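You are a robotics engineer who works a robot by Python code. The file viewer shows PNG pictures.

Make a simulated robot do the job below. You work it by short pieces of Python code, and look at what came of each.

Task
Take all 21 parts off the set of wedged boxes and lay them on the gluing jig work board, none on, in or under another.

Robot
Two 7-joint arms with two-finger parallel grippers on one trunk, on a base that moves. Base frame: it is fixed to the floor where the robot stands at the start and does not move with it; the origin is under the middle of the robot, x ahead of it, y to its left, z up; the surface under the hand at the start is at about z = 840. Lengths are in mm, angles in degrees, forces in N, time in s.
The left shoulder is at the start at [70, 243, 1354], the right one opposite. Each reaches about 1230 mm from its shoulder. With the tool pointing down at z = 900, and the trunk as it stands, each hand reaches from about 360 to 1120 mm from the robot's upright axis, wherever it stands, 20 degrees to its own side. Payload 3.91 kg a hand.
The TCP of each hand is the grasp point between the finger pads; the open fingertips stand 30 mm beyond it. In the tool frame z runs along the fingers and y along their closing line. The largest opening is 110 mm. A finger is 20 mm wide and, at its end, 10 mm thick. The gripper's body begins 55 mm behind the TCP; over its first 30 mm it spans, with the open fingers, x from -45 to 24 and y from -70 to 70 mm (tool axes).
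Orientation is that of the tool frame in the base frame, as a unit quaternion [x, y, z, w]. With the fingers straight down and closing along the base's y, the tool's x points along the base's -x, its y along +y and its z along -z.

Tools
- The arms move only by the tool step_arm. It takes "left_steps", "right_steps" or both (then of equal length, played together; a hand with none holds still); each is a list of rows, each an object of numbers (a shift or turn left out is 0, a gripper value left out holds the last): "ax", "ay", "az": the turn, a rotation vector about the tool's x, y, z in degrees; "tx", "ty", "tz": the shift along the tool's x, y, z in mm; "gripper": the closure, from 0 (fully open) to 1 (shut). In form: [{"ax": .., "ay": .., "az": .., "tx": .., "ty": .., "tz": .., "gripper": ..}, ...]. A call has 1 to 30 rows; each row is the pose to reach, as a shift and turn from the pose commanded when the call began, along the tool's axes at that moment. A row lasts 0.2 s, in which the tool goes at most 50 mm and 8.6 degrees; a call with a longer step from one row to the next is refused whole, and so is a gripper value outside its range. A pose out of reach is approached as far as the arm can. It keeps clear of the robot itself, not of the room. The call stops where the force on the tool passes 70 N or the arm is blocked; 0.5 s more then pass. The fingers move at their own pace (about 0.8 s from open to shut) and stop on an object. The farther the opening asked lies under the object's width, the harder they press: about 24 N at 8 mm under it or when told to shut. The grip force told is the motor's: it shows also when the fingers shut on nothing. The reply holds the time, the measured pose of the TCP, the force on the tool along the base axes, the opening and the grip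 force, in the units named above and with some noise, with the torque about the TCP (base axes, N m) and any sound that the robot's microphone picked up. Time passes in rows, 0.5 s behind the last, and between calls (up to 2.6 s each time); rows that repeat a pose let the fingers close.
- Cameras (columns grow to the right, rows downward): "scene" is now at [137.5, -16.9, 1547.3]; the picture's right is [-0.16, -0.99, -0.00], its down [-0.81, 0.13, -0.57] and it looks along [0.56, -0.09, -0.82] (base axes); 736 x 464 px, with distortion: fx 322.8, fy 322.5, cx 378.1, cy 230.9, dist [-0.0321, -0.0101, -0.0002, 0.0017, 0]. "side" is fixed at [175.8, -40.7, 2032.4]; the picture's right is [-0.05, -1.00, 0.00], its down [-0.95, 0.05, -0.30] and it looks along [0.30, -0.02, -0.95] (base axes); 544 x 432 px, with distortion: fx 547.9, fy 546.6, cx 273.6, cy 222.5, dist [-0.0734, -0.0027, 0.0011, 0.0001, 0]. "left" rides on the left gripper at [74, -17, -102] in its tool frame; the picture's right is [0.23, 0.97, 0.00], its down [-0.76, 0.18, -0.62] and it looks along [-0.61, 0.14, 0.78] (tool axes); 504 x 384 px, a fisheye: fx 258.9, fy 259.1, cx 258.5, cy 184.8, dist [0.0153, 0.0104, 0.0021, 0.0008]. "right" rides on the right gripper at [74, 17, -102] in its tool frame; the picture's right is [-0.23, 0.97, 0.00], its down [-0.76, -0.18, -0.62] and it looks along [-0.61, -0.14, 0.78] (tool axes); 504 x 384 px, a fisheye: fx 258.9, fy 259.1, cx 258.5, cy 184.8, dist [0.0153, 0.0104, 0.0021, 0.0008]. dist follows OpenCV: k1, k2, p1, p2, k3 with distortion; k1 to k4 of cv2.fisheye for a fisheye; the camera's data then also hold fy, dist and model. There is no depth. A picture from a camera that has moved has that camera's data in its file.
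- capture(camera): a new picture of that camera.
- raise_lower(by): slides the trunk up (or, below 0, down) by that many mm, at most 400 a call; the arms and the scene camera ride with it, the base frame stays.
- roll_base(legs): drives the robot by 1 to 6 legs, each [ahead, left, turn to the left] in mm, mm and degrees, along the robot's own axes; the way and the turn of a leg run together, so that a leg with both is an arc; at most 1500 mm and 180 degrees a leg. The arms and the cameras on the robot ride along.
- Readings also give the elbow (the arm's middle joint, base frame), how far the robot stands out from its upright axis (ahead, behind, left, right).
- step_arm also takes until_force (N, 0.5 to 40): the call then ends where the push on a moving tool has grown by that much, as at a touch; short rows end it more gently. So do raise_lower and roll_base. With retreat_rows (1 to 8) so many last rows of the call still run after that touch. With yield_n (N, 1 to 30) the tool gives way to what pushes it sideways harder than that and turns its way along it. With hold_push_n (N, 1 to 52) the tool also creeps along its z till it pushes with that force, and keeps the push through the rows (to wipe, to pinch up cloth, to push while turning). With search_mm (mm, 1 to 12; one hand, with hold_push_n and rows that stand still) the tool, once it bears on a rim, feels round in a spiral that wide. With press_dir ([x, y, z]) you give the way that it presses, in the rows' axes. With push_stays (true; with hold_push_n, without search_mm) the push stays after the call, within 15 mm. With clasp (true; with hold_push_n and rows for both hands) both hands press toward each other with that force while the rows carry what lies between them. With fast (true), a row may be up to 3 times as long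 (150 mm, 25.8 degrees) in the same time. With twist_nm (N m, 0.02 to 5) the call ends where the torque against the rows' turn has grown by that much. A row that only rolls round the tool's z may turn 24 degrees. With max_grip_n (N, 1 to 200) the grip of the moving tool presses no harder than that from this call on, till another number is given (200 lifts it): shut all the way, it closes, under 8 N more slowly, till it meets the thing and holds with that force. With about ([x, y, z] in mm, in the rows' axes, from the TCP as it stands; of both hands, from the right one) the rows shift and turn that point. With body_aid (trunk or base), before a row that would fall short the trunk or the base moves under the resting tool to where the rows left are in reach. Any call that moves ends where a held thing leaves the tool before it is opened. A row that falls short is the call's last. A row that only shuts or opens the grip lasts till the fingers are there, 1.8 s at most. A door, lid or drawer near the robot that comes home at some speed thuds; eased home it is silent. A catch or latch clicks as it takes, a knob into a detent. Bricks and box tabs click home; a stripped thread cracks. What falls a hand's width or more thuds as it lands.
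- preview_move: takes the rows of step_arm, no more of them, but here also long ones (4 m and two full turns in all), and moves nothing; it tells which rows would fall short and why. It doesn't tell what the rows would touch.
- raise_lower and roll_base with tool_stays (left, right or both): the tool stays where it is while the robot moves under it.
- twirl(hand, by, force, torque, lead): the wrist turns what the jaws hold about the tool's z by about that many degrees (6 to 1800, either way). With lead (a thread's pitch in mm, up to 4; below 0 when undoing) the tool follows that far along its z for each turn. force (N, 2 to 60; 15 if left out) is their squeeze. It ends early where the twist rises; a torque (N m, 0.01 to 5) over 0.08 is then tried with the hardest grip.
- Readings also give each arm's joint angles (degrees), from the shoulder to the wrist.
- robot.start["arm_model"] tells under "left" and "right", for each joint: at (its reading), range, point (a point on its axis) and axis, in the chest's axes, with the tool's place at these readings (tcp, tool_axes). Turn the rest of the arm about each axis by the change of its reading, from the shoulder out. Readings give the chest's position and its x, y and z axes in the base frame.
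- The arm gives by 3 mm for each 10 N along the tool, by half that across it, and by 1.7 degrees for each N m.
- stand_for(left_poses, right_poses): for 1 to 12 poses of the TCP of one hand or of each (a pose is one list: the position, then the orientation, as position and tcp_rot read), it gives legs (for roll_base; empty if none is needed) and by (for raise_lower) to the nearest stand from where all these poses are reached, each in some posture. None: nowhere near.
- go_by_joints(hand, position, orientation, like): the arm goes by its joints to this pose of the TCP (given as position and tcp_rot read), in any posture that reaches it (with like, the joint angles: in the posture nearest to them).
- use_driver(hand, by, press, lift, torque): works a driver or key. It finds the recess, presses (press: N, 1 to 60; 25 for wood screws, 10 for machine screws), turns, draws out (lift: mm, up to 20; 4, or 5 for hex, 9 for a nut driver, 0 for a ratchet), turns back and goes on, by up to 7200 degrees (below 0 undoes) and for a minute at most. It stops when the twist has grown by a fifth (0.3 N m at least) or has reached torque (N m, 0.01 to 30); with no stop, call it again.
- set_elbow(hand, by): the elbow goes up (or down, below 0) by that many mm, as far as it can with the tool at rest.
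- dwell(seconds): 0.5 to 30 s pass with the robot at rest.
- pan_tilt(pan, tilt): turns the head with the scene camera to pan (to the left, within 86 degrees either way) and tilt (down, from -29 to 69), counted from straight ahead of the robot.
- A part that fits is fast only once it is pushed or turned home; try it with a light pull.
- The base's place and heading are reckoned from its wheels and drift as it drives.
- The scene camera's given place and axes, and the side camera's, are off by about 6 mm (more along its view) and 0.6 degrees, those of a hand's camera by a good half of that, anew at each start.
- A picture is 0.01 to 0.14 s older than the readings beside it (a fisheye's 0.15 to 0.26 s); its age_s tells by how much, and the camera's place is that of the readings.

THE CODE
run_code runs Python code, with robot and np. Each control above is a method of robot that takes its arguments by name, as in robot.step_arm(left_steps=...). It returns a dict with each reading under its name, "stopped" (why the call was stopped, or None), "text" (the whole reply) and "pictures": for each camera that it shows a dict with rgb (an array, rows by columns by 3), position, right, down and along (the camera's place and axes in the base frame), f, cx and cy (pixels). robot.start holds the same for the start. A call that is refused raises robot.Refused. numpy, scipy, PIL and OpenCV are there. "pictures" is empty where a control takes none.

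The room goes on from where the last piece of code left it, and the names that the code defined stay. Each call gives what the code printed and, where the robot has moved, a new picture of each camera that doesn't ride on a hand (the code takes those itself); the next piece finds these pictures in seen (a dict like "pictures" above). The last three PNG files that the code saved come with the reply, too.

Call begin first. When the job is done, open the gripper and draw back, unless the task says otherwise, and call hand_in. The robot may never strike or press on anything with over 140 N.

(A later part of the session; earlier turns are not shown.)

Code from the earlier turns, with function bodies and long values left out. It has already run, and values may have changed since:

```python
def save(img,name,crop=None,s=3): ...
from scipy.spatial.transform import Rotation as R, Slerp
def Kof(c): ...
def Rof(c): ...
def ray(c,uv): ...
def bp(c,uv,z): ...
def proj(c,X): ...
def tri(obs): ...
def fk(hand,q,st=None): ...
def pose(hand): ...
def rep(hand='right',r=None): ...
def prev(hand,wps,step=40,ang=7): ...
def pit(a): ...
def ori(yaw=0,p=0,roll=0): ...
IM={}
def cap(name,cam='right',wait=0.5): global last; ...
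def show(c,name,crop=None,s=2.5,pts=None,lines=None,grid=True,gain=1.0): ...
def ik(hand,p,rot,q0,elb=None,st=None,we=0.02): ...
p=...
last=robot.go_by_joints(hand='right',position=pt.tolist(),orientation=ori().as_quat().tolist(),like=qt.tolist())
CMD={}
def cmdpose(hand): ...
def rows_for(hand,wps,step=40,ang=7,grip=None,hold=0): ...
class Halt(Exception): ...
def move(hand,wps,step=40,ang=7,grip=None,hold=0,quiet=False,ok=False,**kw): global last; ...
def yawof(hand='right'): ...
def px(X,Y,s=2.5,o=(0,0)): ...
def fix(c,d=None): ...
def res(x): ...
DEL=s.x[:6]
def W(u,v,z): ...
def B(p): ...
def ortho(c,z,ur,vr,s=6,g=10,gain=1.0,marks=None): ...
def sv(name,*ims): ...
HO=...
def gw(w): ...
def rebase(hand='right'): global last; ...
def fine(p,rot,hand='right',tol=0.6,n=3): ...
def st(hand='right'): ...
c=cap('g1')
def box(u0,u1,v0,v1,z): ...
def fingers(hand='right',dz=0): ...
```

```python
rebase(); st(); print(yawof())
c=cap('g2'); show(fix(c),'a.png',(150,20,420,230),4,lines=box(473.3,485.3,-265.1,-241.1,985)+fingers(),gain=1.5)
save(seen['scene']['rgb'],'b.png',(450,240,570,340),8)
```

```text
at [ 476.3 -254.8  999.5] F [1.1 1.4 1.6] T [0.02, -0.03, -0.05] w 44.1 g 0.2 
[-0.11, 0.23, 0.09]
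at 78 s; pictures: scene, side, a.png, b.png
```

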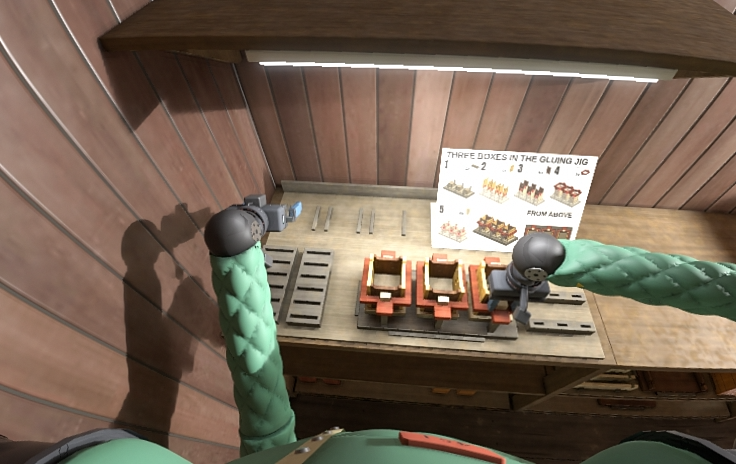

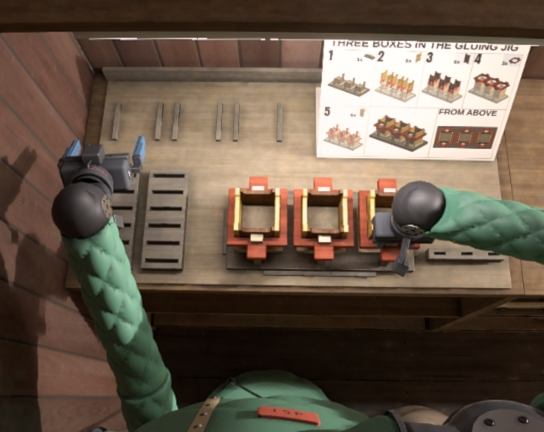

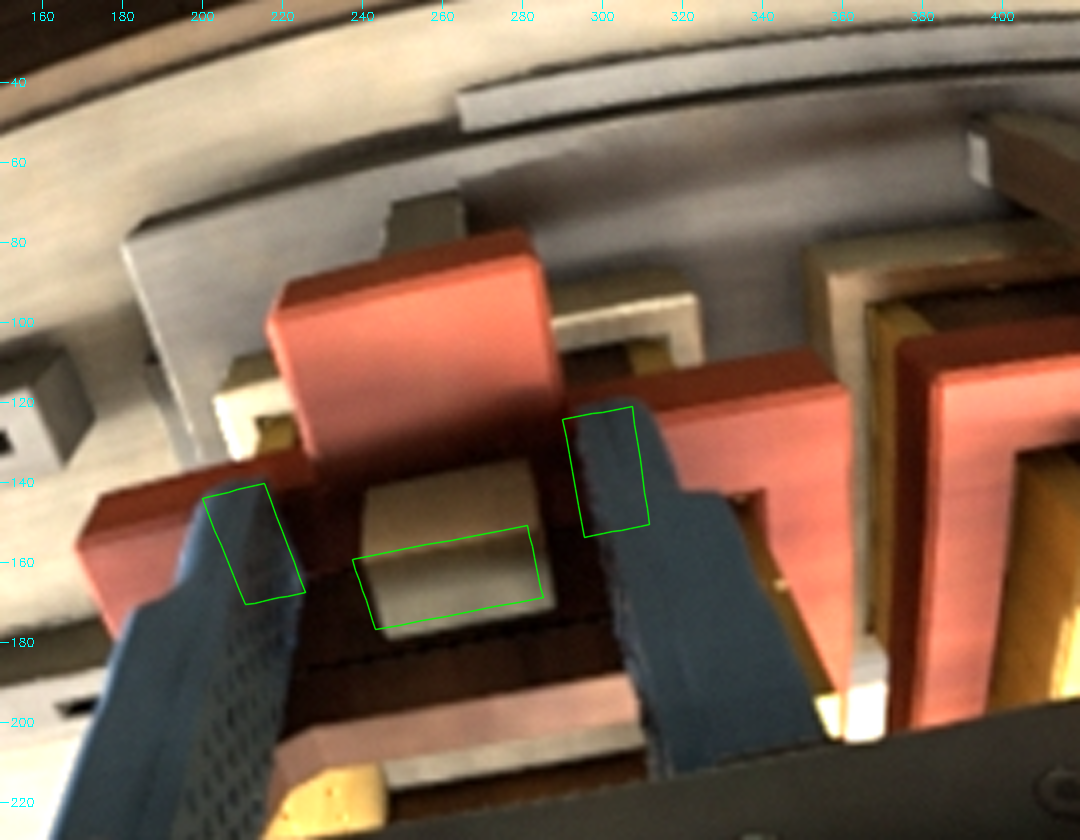

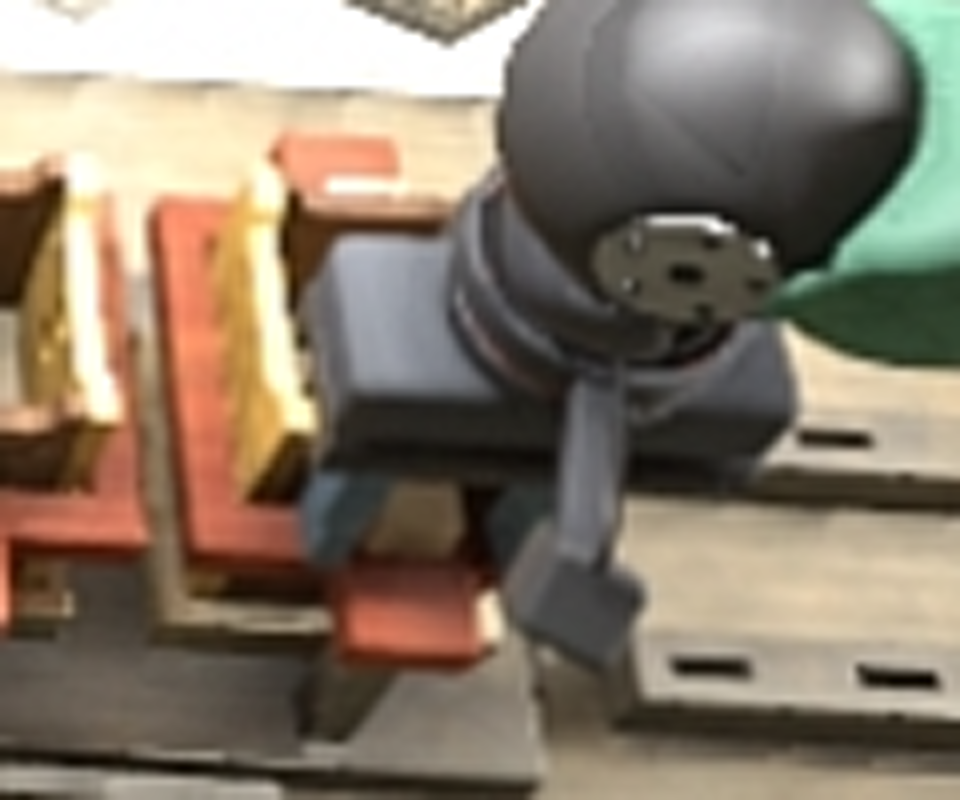

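```python
DEL0=DEL.copy(); DEL=DEL0+np.r_[3.5*np.array([0,0.62,-0.78]),0,0,0]
move('right',[(W(475.8,-253.1,1001.5),ori())],step=2,quiet=True,hold=1); st()
def grip(w,hand='right',**kw):
    global last
    last=robot.step_arm(**{hand+'_steps':[dict(gripper=gw(w))]*2},**kw); st(hand)
grip(0)
cap('g2')
p,r_=cmdpose('right')
for dz in (2,4,6,8):
    move('right',[(p+[0,0,dz],r_)],step=1,quiet=True,hold=1); st()
    if abs(last['right_contact_force'][2])>20: break
c=cap('g3'); show('g2','a.png',(150,20,420,230),4,gain=1.4); show('g3','b.png',(150,20,420,230),4,gain=1.4)
```

```text
at [ 475.5 -251.6 1002. ] F [ 0.  -0.5 -0.8] T [0.01, -0.02, -0.01] w 44.1 g 0.0 
  at [ 475.8 -251.8 1001.7] F [ 0.7  0.1 -0.3] T [0.02, 0.01, -0.01] w 23.0 g 23.8 
  at [ 475.6 -252.7 1003.6] F [-0.2  0.1 -0.2] T [-0.0, 0.03, 0.0] w 23.0 g 23.7 
  at [ 476.4 -252.2 1007. ] F [0.2 0.4 0. ] T [-0.02, -0.04, 0.0] w 23.0 g 23.5 
  at [ 475.5 -253.9 1007.3] F [ 0.1 -0.3  0.2] T [-0.01, -0.03, -0.02] w 23.0 g 24.1 
  at [ 474.6 -252.6 1009.7] F [-0.4 -0.6  0.9] T [0.01, -0.03, 0.02] w 23.0 g 24.0
at 84 s; pictures: scene, side, a.png, b.png
```

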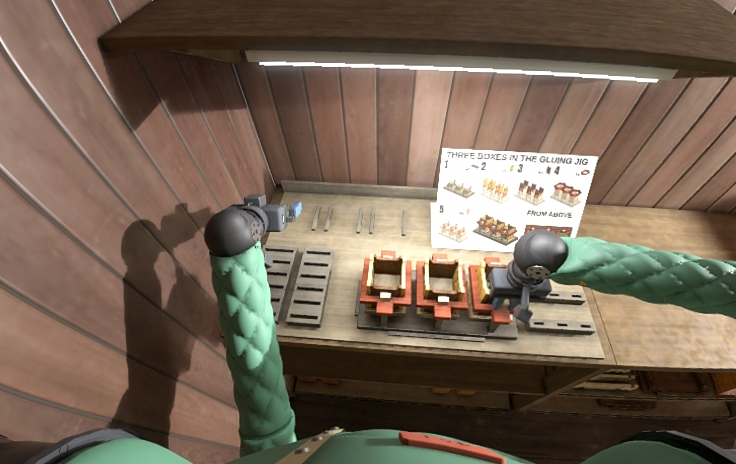

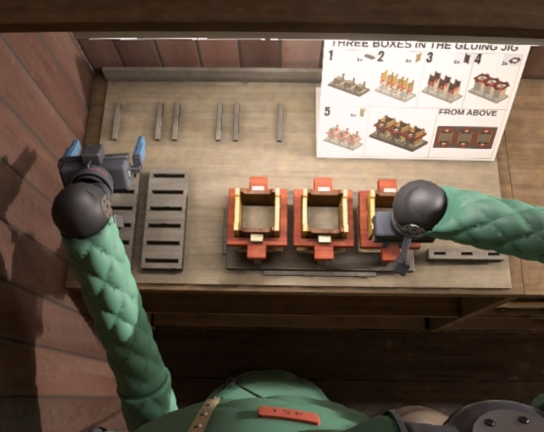

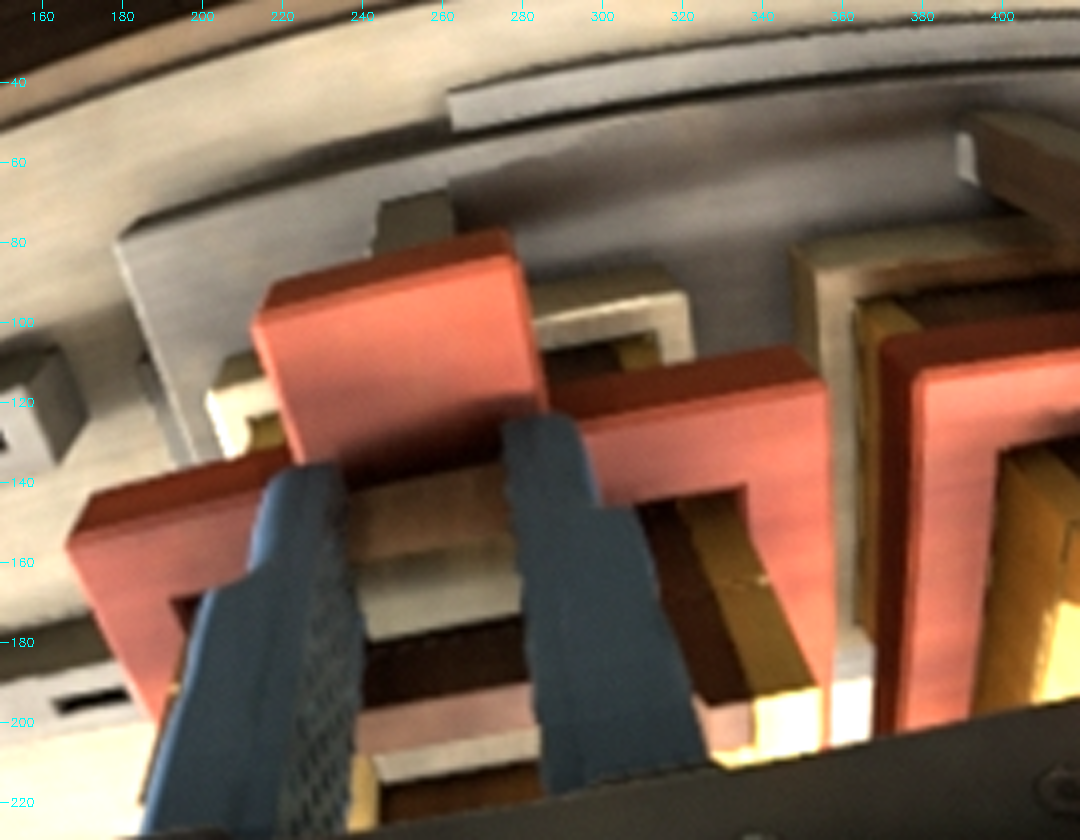

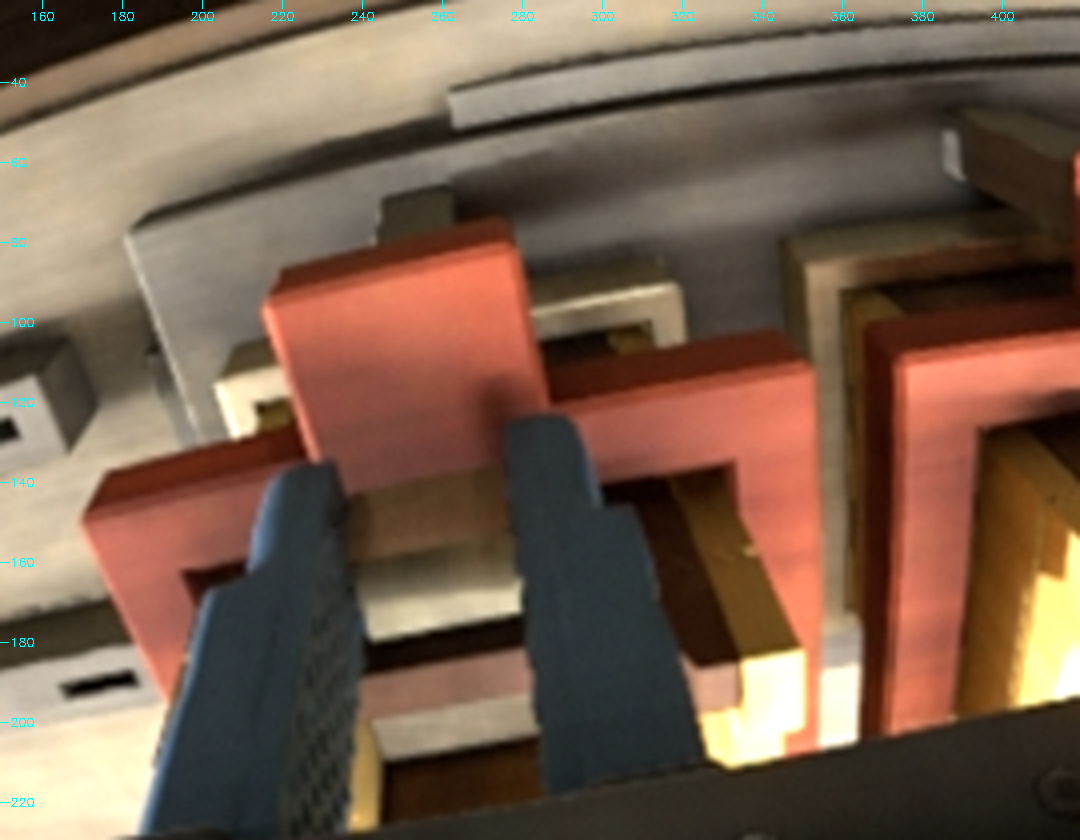

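```python
move('right',[(W(475.8,-253.1,1040),ori())],step=5,quiet=True); st()
cap('g4')
move('right',[(W(475.8,-253.1,1085),ori())],step=8,quiet=True); st()
cap('g5')
move('right',[(W(478,-378,1085),ori())],step=25,quiet=True); st()
cap('g6')
show('g4','a.png',(150,20,420,230),4,gain=1.4); show('g6','b.png',(150,20,420,230),4,gain=1.4)
c=robot.capture(camera='scene')['pictures']['scene']; u=proj(c,pose('right')[0])[0]; show(c,'c.png',(u[0]-60,u[1]-40,u[0]+60,u[1]+70),8)
```

```text
at [ 474.  -252.  1041.2] F [0.2 0.5 0.4] T [-0.0, 0.01, 0.0] w 23.0 g 24.2 
  at [ 474.9 -252.7 1083.9] F [ 0.3 -0.4  0. ] T [-0.0, 0.01, 0.0] w 23.0 g 23.8 
  at [ 478.1 -376.8 1085.3] F [-0.2 -0.4 -1. ] T [0.02, -0.03, 0.02] w 23.0 g 24.2
at 91 s; pictures: scene, side, a.png, b.png, c.png
```

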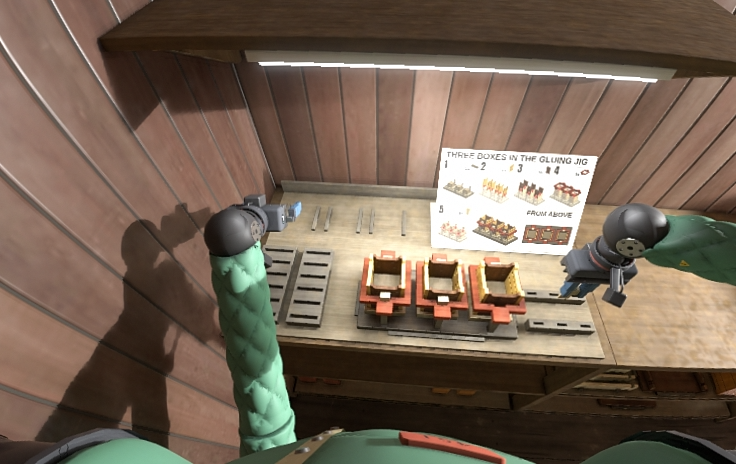

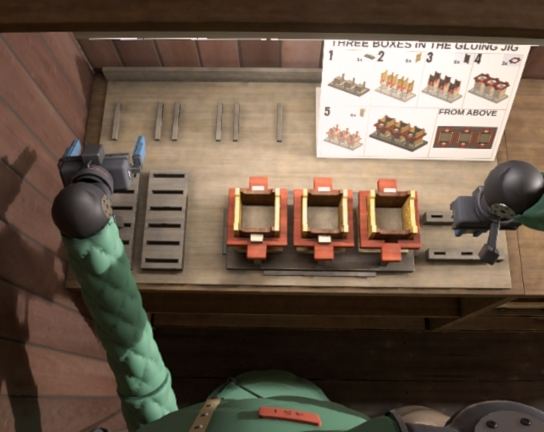

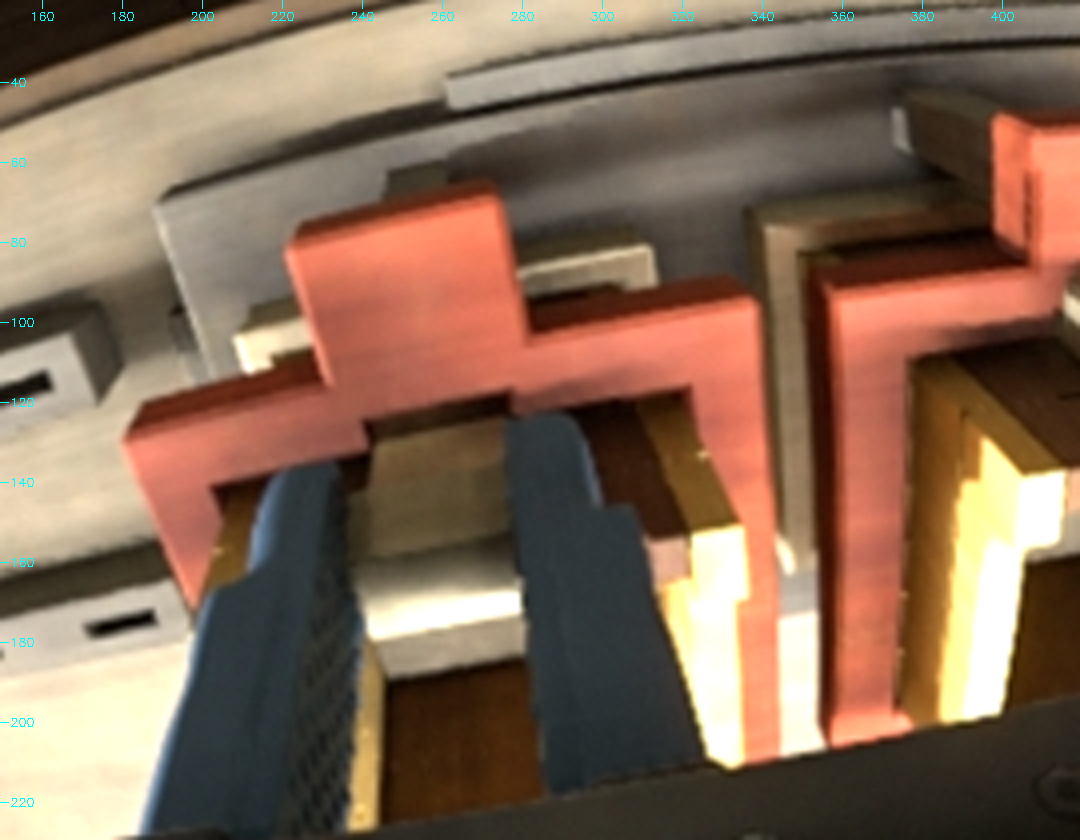

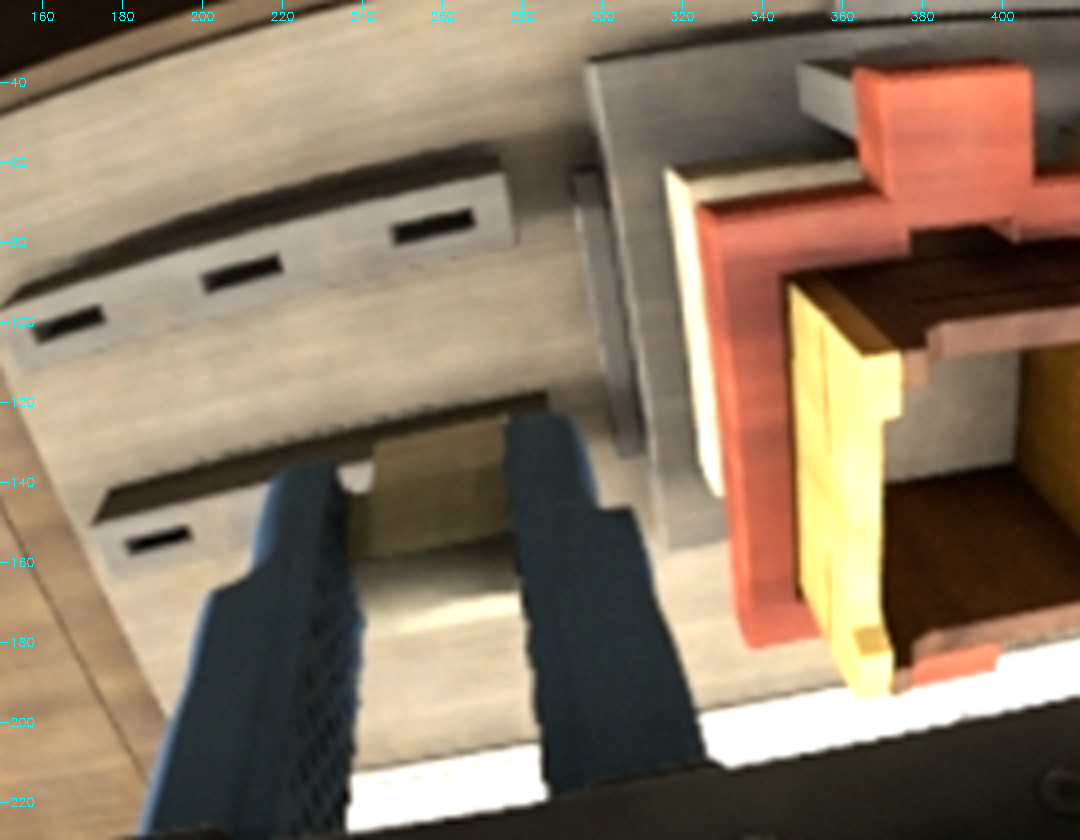

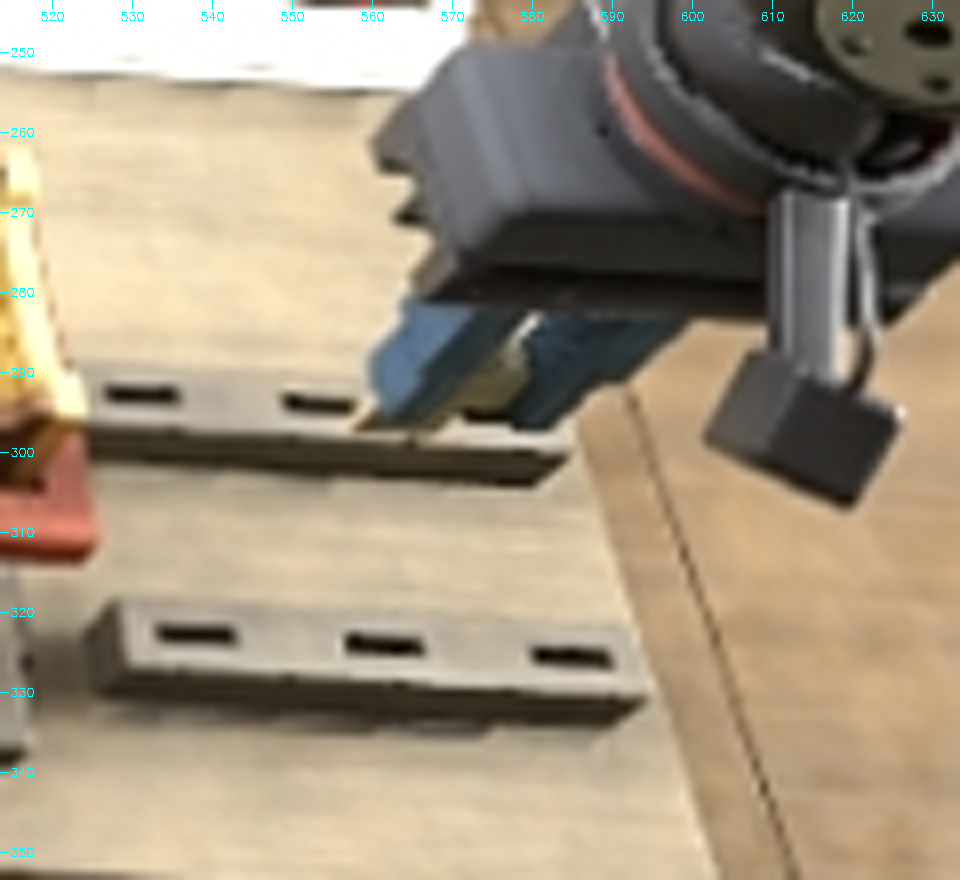

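```python
move('right',[(W(478,-408,960),ori())],step=20,quiet=True); st()
move('right',[(W(478,-408,915),ori())],step=2,until_force=2.5,quiet=True,ok=True); st()
c=fix(cap('g7')); st()
p,r_=pose('right')
print('tip below TCP',p[2]-883.8)
show(c,'a.png',(200,90,320,190),9,gain=1.5)
for uv in [(243,130.5),(276,124.5)]: print(B(bp(c,uv,883.8)), r_.inv().apply(bp(c,uv,883.8)-p))
sv('b.png',ortho(c,883.8,(460,510),(-460,-355),10,gain=1.5))
move('right',[(p+[0,0,10],ori())],step=5,quiet=True); st()
```

```text
at [ 478.2 -408.   960.3] F [-0.1 -0.  -0.2] T [-0.01, -0.0, 0.02] w 23.0 g 23.9 
r p [ 448.3 -440.3  947.6] F [-0.2  0.4 -0.3] T [-0.01, 0.0, -0.01] w 23.0 g 23.6 elb [ 156. -770. 1384.] stop: stopped in row 8 (right hand): the force on the tool changed by as much as was asked; the commanded pose now lies on the row's line, as far along as the tool got
  at [ 478.6 -407.1  947.6] F [-0.2  0.4 -0.3] T [-0.01, -0.0, -0.01] w 23.0 g 23.6 stopped in row 8 (right hand): the force on the tool changed by as much as was asked; the commanded pose now lies on the row's line, as far along as the tool got
  at [ 478.3 -407.1  947.9] F [-0.1 -0.5 -0.7] T [-0.01, -0.0, -0.02] w 23.0 g 23.9 
tip below TCP 64.10000000000002
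[ 483.9 -420.5  883.8] [ -5.4 -13.5  64.1]
[ 484.7 -396.1  883.8] [-6.2 10.9 64.1]
  at [ 477.3 -408.   959.3] F [ 0.2  0.3 -0.9] T [-0.0, 0.01, 0.02] w 23.0 g 23.9
at 96 s; pictures: scene, side, a.png, b.png
```

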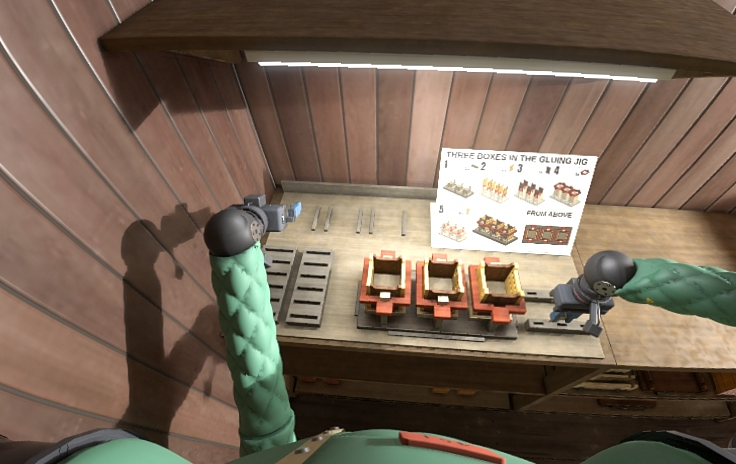

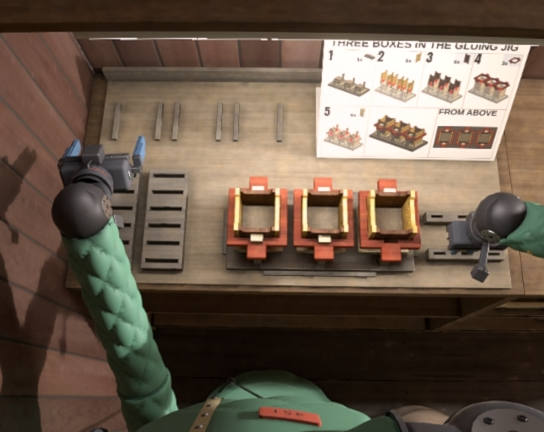

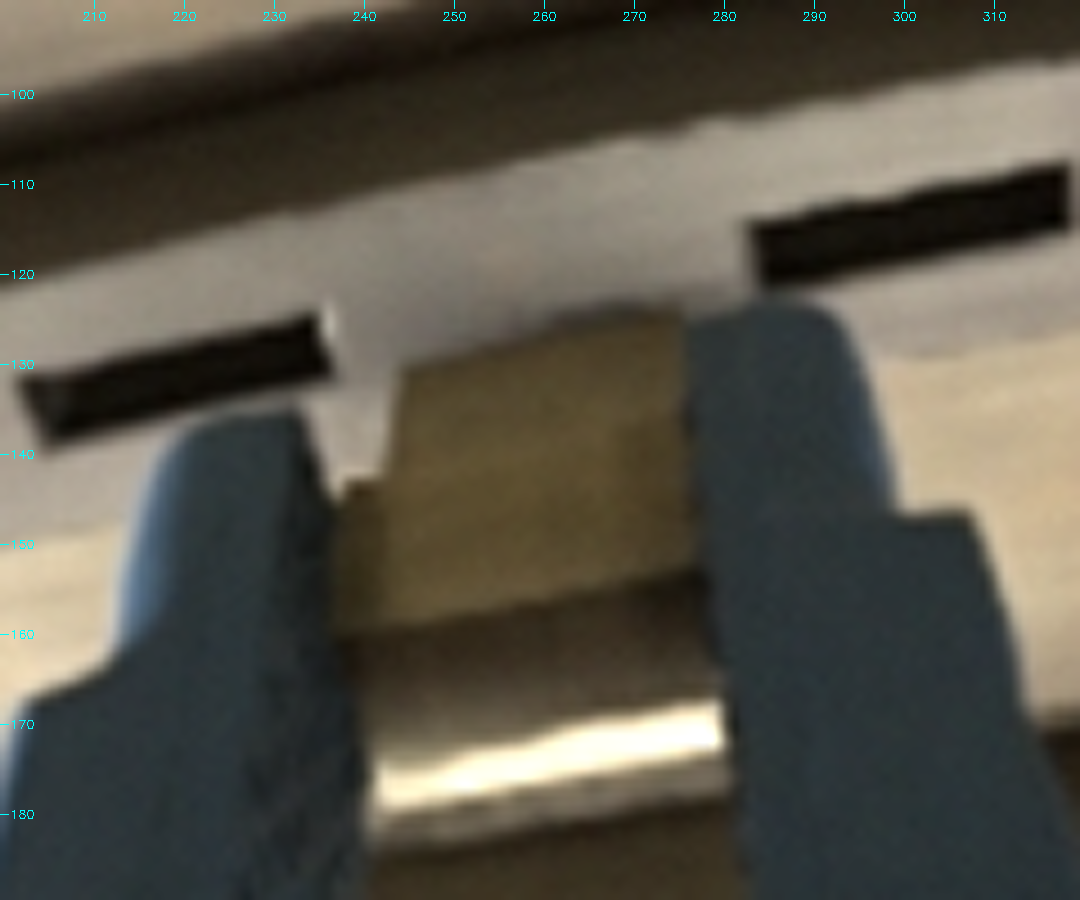

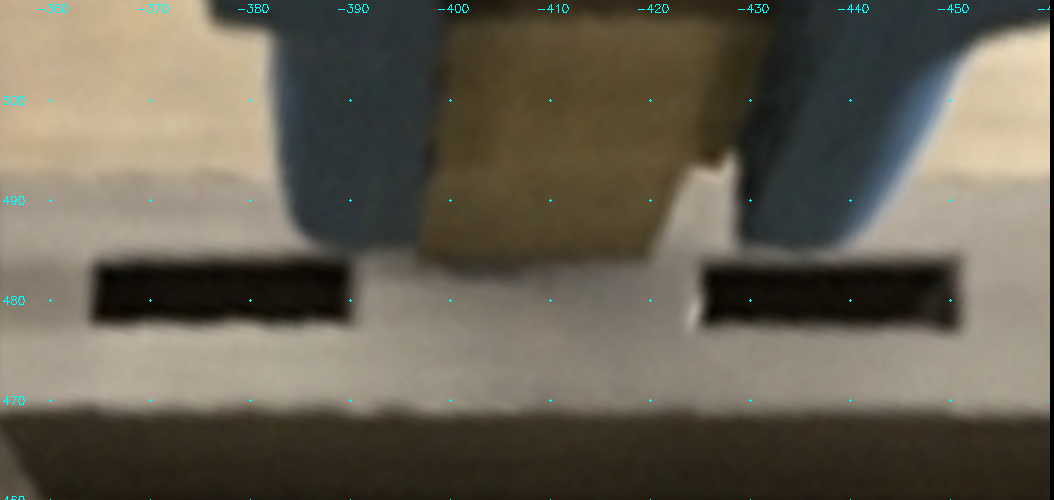

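```python
ZH=883.8
def tip_marks(p,tipx,tipy):
    b=B(p); return [(b[0]+tipx,b[1]+tipy-12),(b[0]+tipx,b[1]+tipy+12)]
move('right',[(W(472.9,-497.5,958),ori())],step=20,quiet=True); st()
move('right',[(W(472.9,-497.5,951),ori())],step=3,quiet=True); st()
c=fix(cap('g8')); st()
sv('a.png',ortho(c,ZH,(465,500),(-525,-470),16,g=5,gain=1.5,marks=tip_marks(pose('right')[0],5.6,-0.9)))
show(c,'b.png',(200,90,320,190),9,gain=1.5)
```

```text
at [ 471.2 -498.7  958.4] F [ 0.4  0.1 -0.4] T [0.02, 0.0, -0.05] w 23.0 g 24.7 
  at [ 472.7 -499.9  951.8] F [-0.8  0.  -0.3] T [0.01, 0.01, -0.02] w 23.0 g 23.8 
  at [ 472.5 -499.9  952. ] F [-0.5 -0.4  0.7] T [-0.03, -0.01, 0.01] w 23.0 g 24.0
at 99 s; pictures: scene, side, a.png, b.png
```

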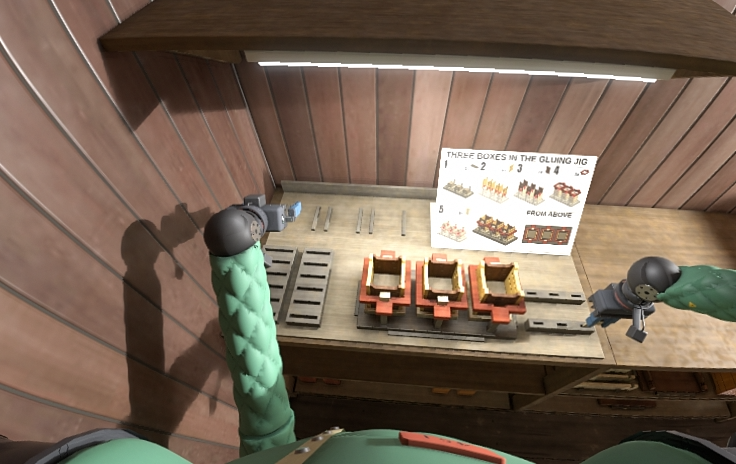

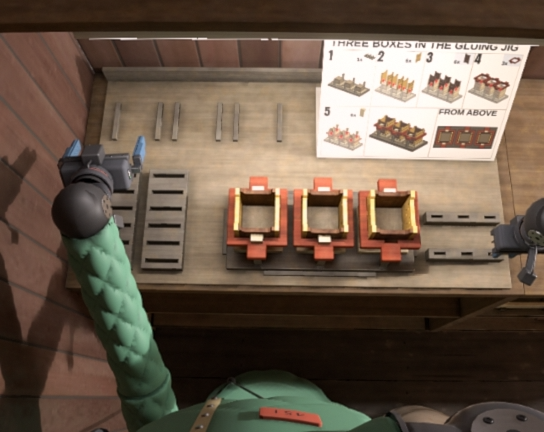

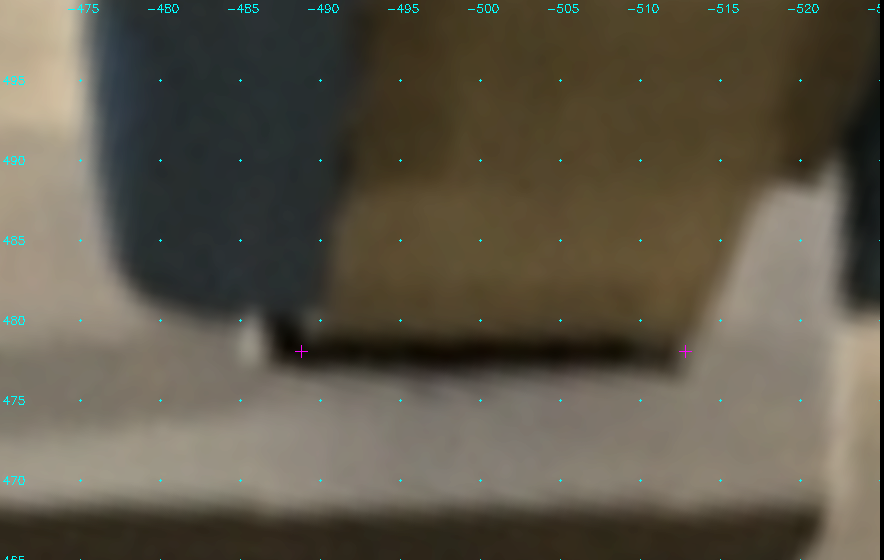

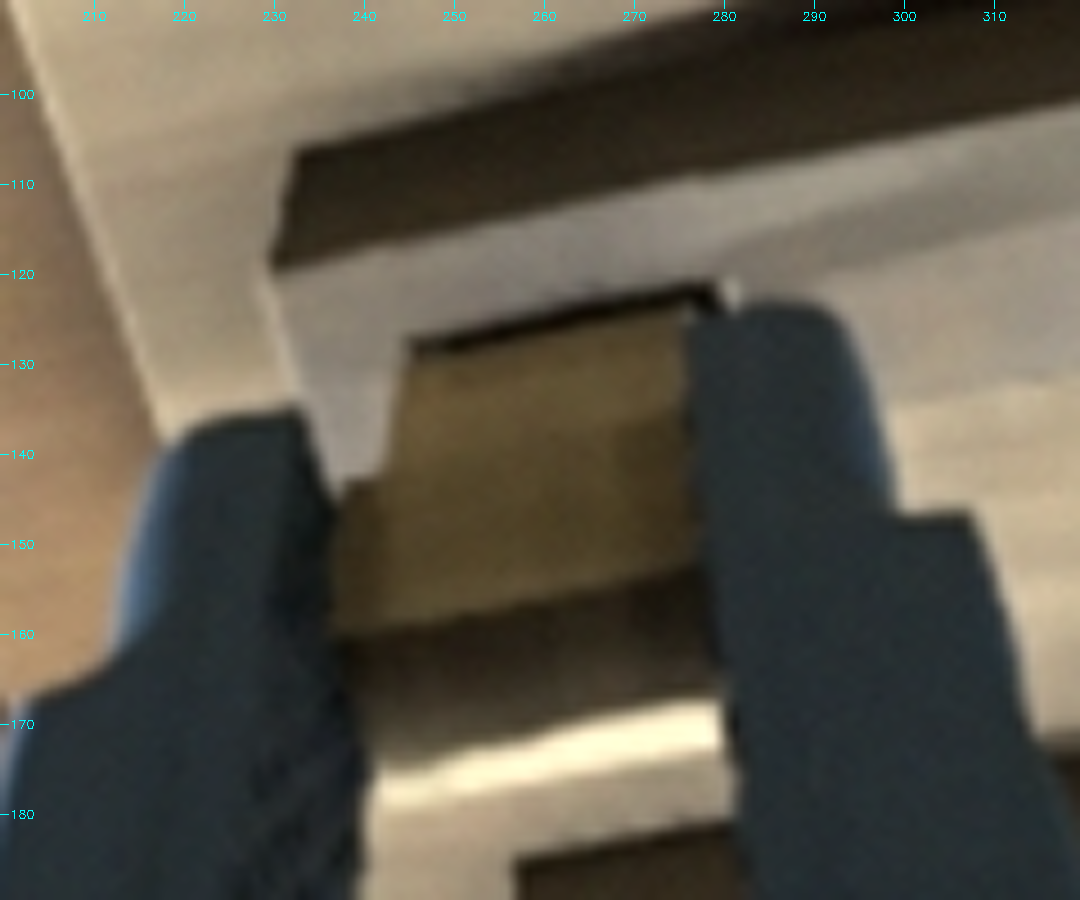

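```python
def nudge(d,hand='right',**kw):
    p,r_=cmdpose(hand); kw.setdefault('step',3); kw.setdefault('quiet',True)
    move(hand,[(p+W(*d),r_)],**kw); st(hand)
nudge((0.3,1.3,-1.5),hold=1)
nudge((0,0,-10),step=1,until_force=2.5,ok=True)
c=fix(cap('g8')); st()
show(c,'b.png',(200,90,320,190),9,gain=1.5)
```

```text
at [ 473.3 -496.7  949.7] F [-0.1  0.3  0.8] T [-0.02, -0.01, 0.0] w 23.0 g 24.0 
  at [ 471.2 -496.5  941.4] F [0.9 0.4 1.2] T [0.01, -0.02, 0.03] w 23.0 g 24.0 
  at [ 471.2 -496.5  941.4] F [0.3 0.4 0.7] T [0.02, -0.06, 0.02] w 23.0 g 24.1
at 103 s; pictures: scene, side, b.png
```

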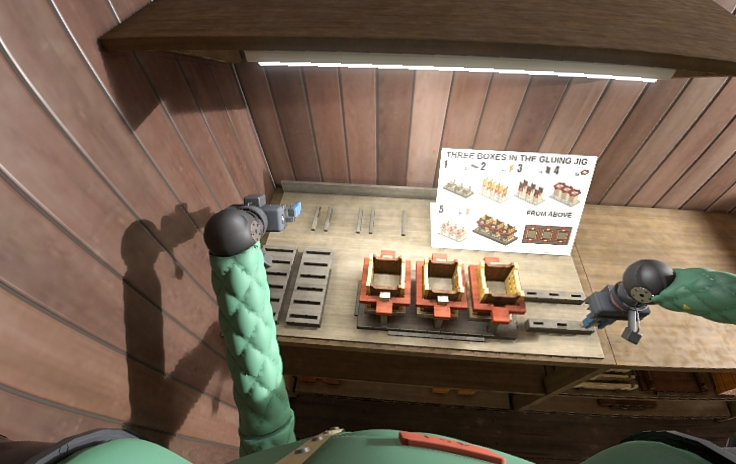

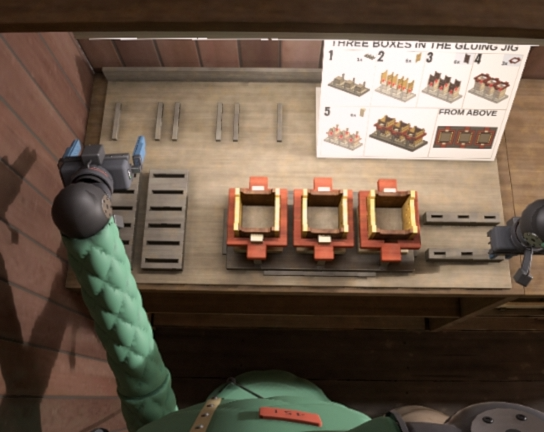

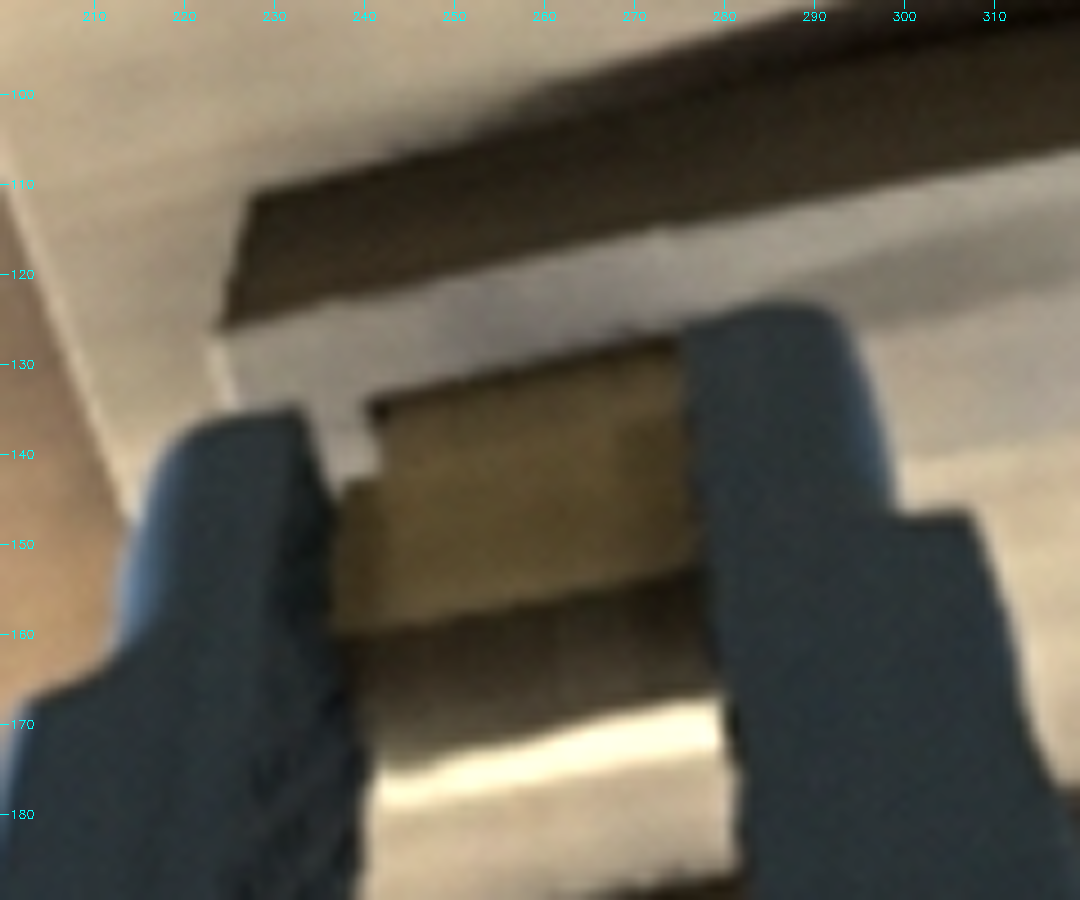

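```python
nudge((1.0,-0.7,-5),step=1,until_force=3,ok=True)
nudge((0,0,-22),step=1.5,until_force=3.5,ok=True)
c=fix(cap('g8')); st()
show(c,'b.png',(200,90,320,190),9,gain=1.5)
```

```text
at [ 474.2 -496.8  936.6] F [0.5 0.4 0.1] T [0.01, -0.02, -0.02] w 23.0 g 24.0 
r p [ 436.7 -528.9  917.8] F [-1.4 -0.6  0.8] T [0.01, 0.02, 0.04] w 23.0 g 24.7 elb [ 122. -779. 1415.] stop: stopped in row 15 (right hand): the force on the tool changed by as much as was asked; the commanded pose now lies on the row's line, as far along as the tool got
  at [ 473.4 -496.3  917.8] F [-1.4 -0.7  0.8] T [0.01, 0.02, 0.04] w 23.0 g 24.7 stopped in row 15 (right hand): the force on the tool changed by as much as was asked; the commanded pose now lies on the row's line, as far along as the tool got
  at [ 473.4 -496.1  918. ] F [-0.5  0.1  1. ] T [-0.0, 0.03, -0.03] w 23.0 g 23.8
at 108 s; pictures: scene, side, b.png
```

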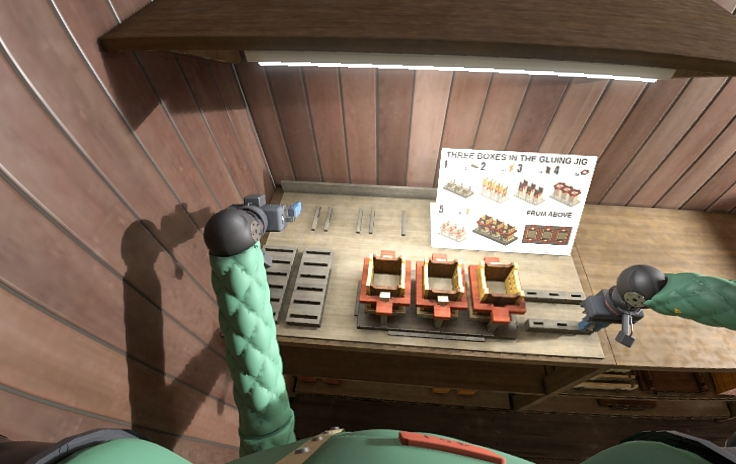

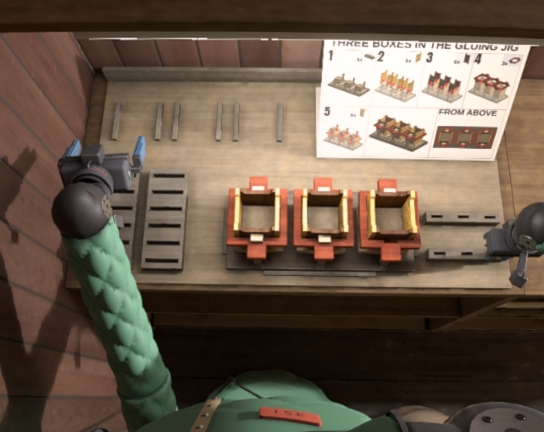

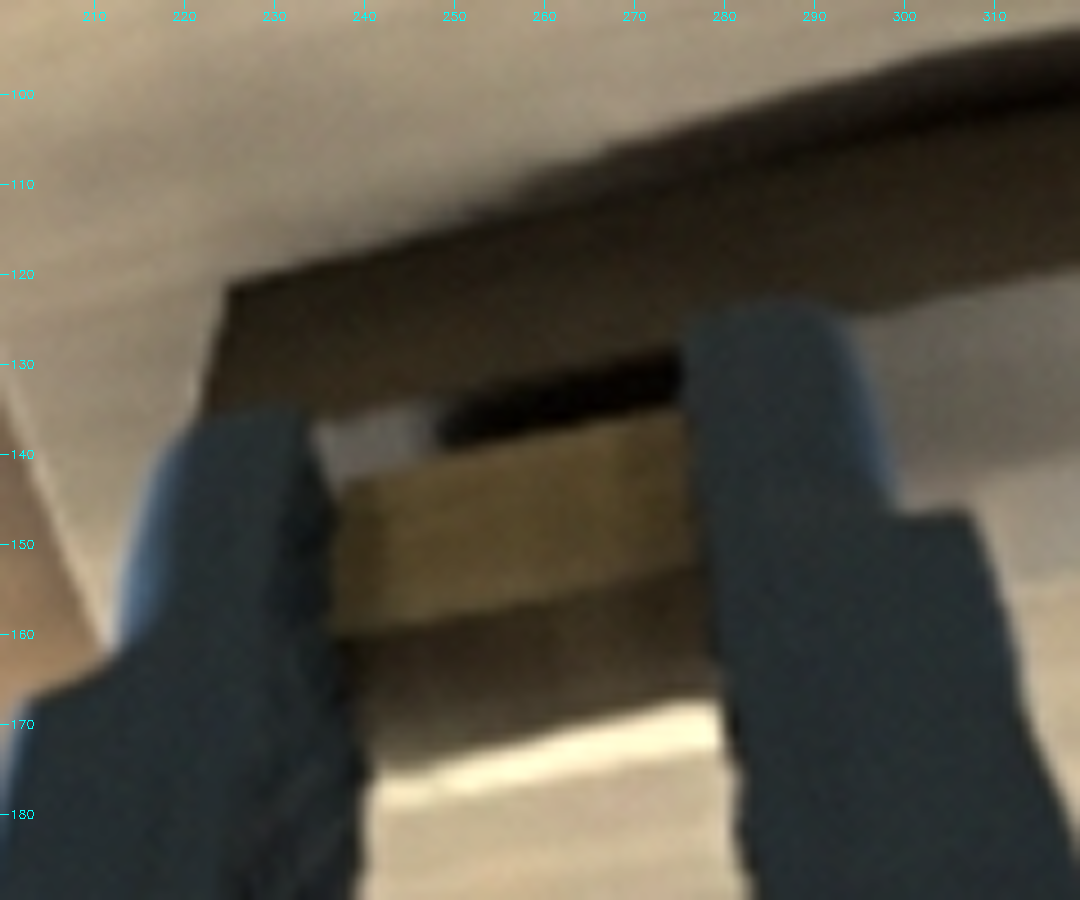

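```python
PV={'right':0.5,'left':1.0}; LOG=[]
def move(hand,wps,step=40,ang=7,grip=None,hold=0,quiet=True,ok=False,upd=True,**kw):
    global last
    p0,r0=cmdpose(hand)
    rows=rows_for(hand,wps,step,ang,grip,hold); end=rows_for.end
    assert len(rows)<=30,len(rows)
    last=robot.step_arm(**{hand+'_steps':rows},**kw)
    bad=last['stopped'] or 'out of reach' in last['text']
    pm,rm=pose(hand)
    if last['stopped'] and "row's line" in last['stopped'] and len(wps)==1:
        d=end[0]-p0; t=np.clip((pm-p0)@d/(d@d),0,1); CMD[hand]=(p0+t*d,r0*R.from_rotvec((r0.inv()*end[1]).as_rotvec()*t))
    elif bad: CMD[hand]=(pm,rm); PV[hand]=1.0
    else:
        pc,rc=end
        if upd and np.linalg.norm(last[hand+'_contact_force'])<3.5:
            PV[hand]+=0.01+np.linalg.norm(pc-p0)*0.0004; k=PV[hand]/(PV[hand]+1.0); PV[hand]*=1-k
            LOG.append(np.r_[B(pm-pc),np.degrees((rm*rc.inv()).as_rotvec())])
            pc=pc+k*(pm-pc); rc=R.from_rotvec(k*(rm*rc.inv()).as_rotvec())*rc
        CMD[hand]=(pc,rc)
    snd=[l for l in last['text'].split('\n') if any(w in l.lower() for w in('sound','heard','thud','click'))]
    if snd: print('SOUND',snd)
    if not quiet or (bad and not ok): rep(hand)
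    if bad and not ok: raise Halt(str(last['stopped']))
    return last
def st(hand='right'): print('  cmd',B(cmdpose(hand)[0]),'at',B(pose(hand)[0]),'F',B(last[hand+'_contact_force']),'T',np.round(B(last[hand+'_ft_torque']),2).tolist(),'w',last[hand+'_grip_width'],'g',last[hand+'_grasp_force'],'STOP' if last['stopped'] else '')
def go(*pts,yaw=0,**kw):
    return move('right',[(W(*p),ori(yaw)) for p in pts],**kw)
CMD['right']=(W(473.8,-496.8,917.8),ori())
grip(40)
go((473.8,-496.8,975),step=10); st()
cap('g9'); show('g9','a.png',(150,20,420,230),4,gain=1.4)
go((520,-440,1075),step=25); go((587.3,-252.8,1065),step=25,grip=gw(44)); st()
go((587.3,-252.8,1050),step=10); st()
c=fix(cap('g1')); show(c,'b.png',(170,40,400,220),5,lines=box(577.8,589.8,-264.8,-240.8,988.5)+fingers(dz=48),gain=1.3)
print(last['right_joint angles'],last['right_elbow'])
```

```text
cmd [ 473.8 -496.8  917.8] at [ 473.4 -496.2  917.3] F [1.2 0.6 0.1] T [-0.02, -0.03, 0.0] w 39.9 g 0.0 
  cmd [ 473.5 -496.7  975.3] at [ 472.8 -496.5  976. ] F [ 0.4 -0.6 -0.5] T [-0.01, 0.01, -0.04] w 39.9 g 0.0 
  cmd [ 587.5 -252.5 1064.9] at [ 588.1 -251.7 1064.5] F [-0.3 -0.1  0.7] T [-0.01, -0.03, 0.03] w 43.8 g 0.0 
  cmd [ 587.4 -253.2 1049.9] at [ 587.9 -254.5 1049.7] F [1.3 0.2 0.2] T [-0.04, -0.01, 0.05] w 43.8 g 0.1 
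[49.5, 62.7, -72.5, 125.1, -115.9, 84.9, -115.3] [292.2, -708.1, 1306.8]
at 117 s; pictures: scene, side, a.png, b.png
```

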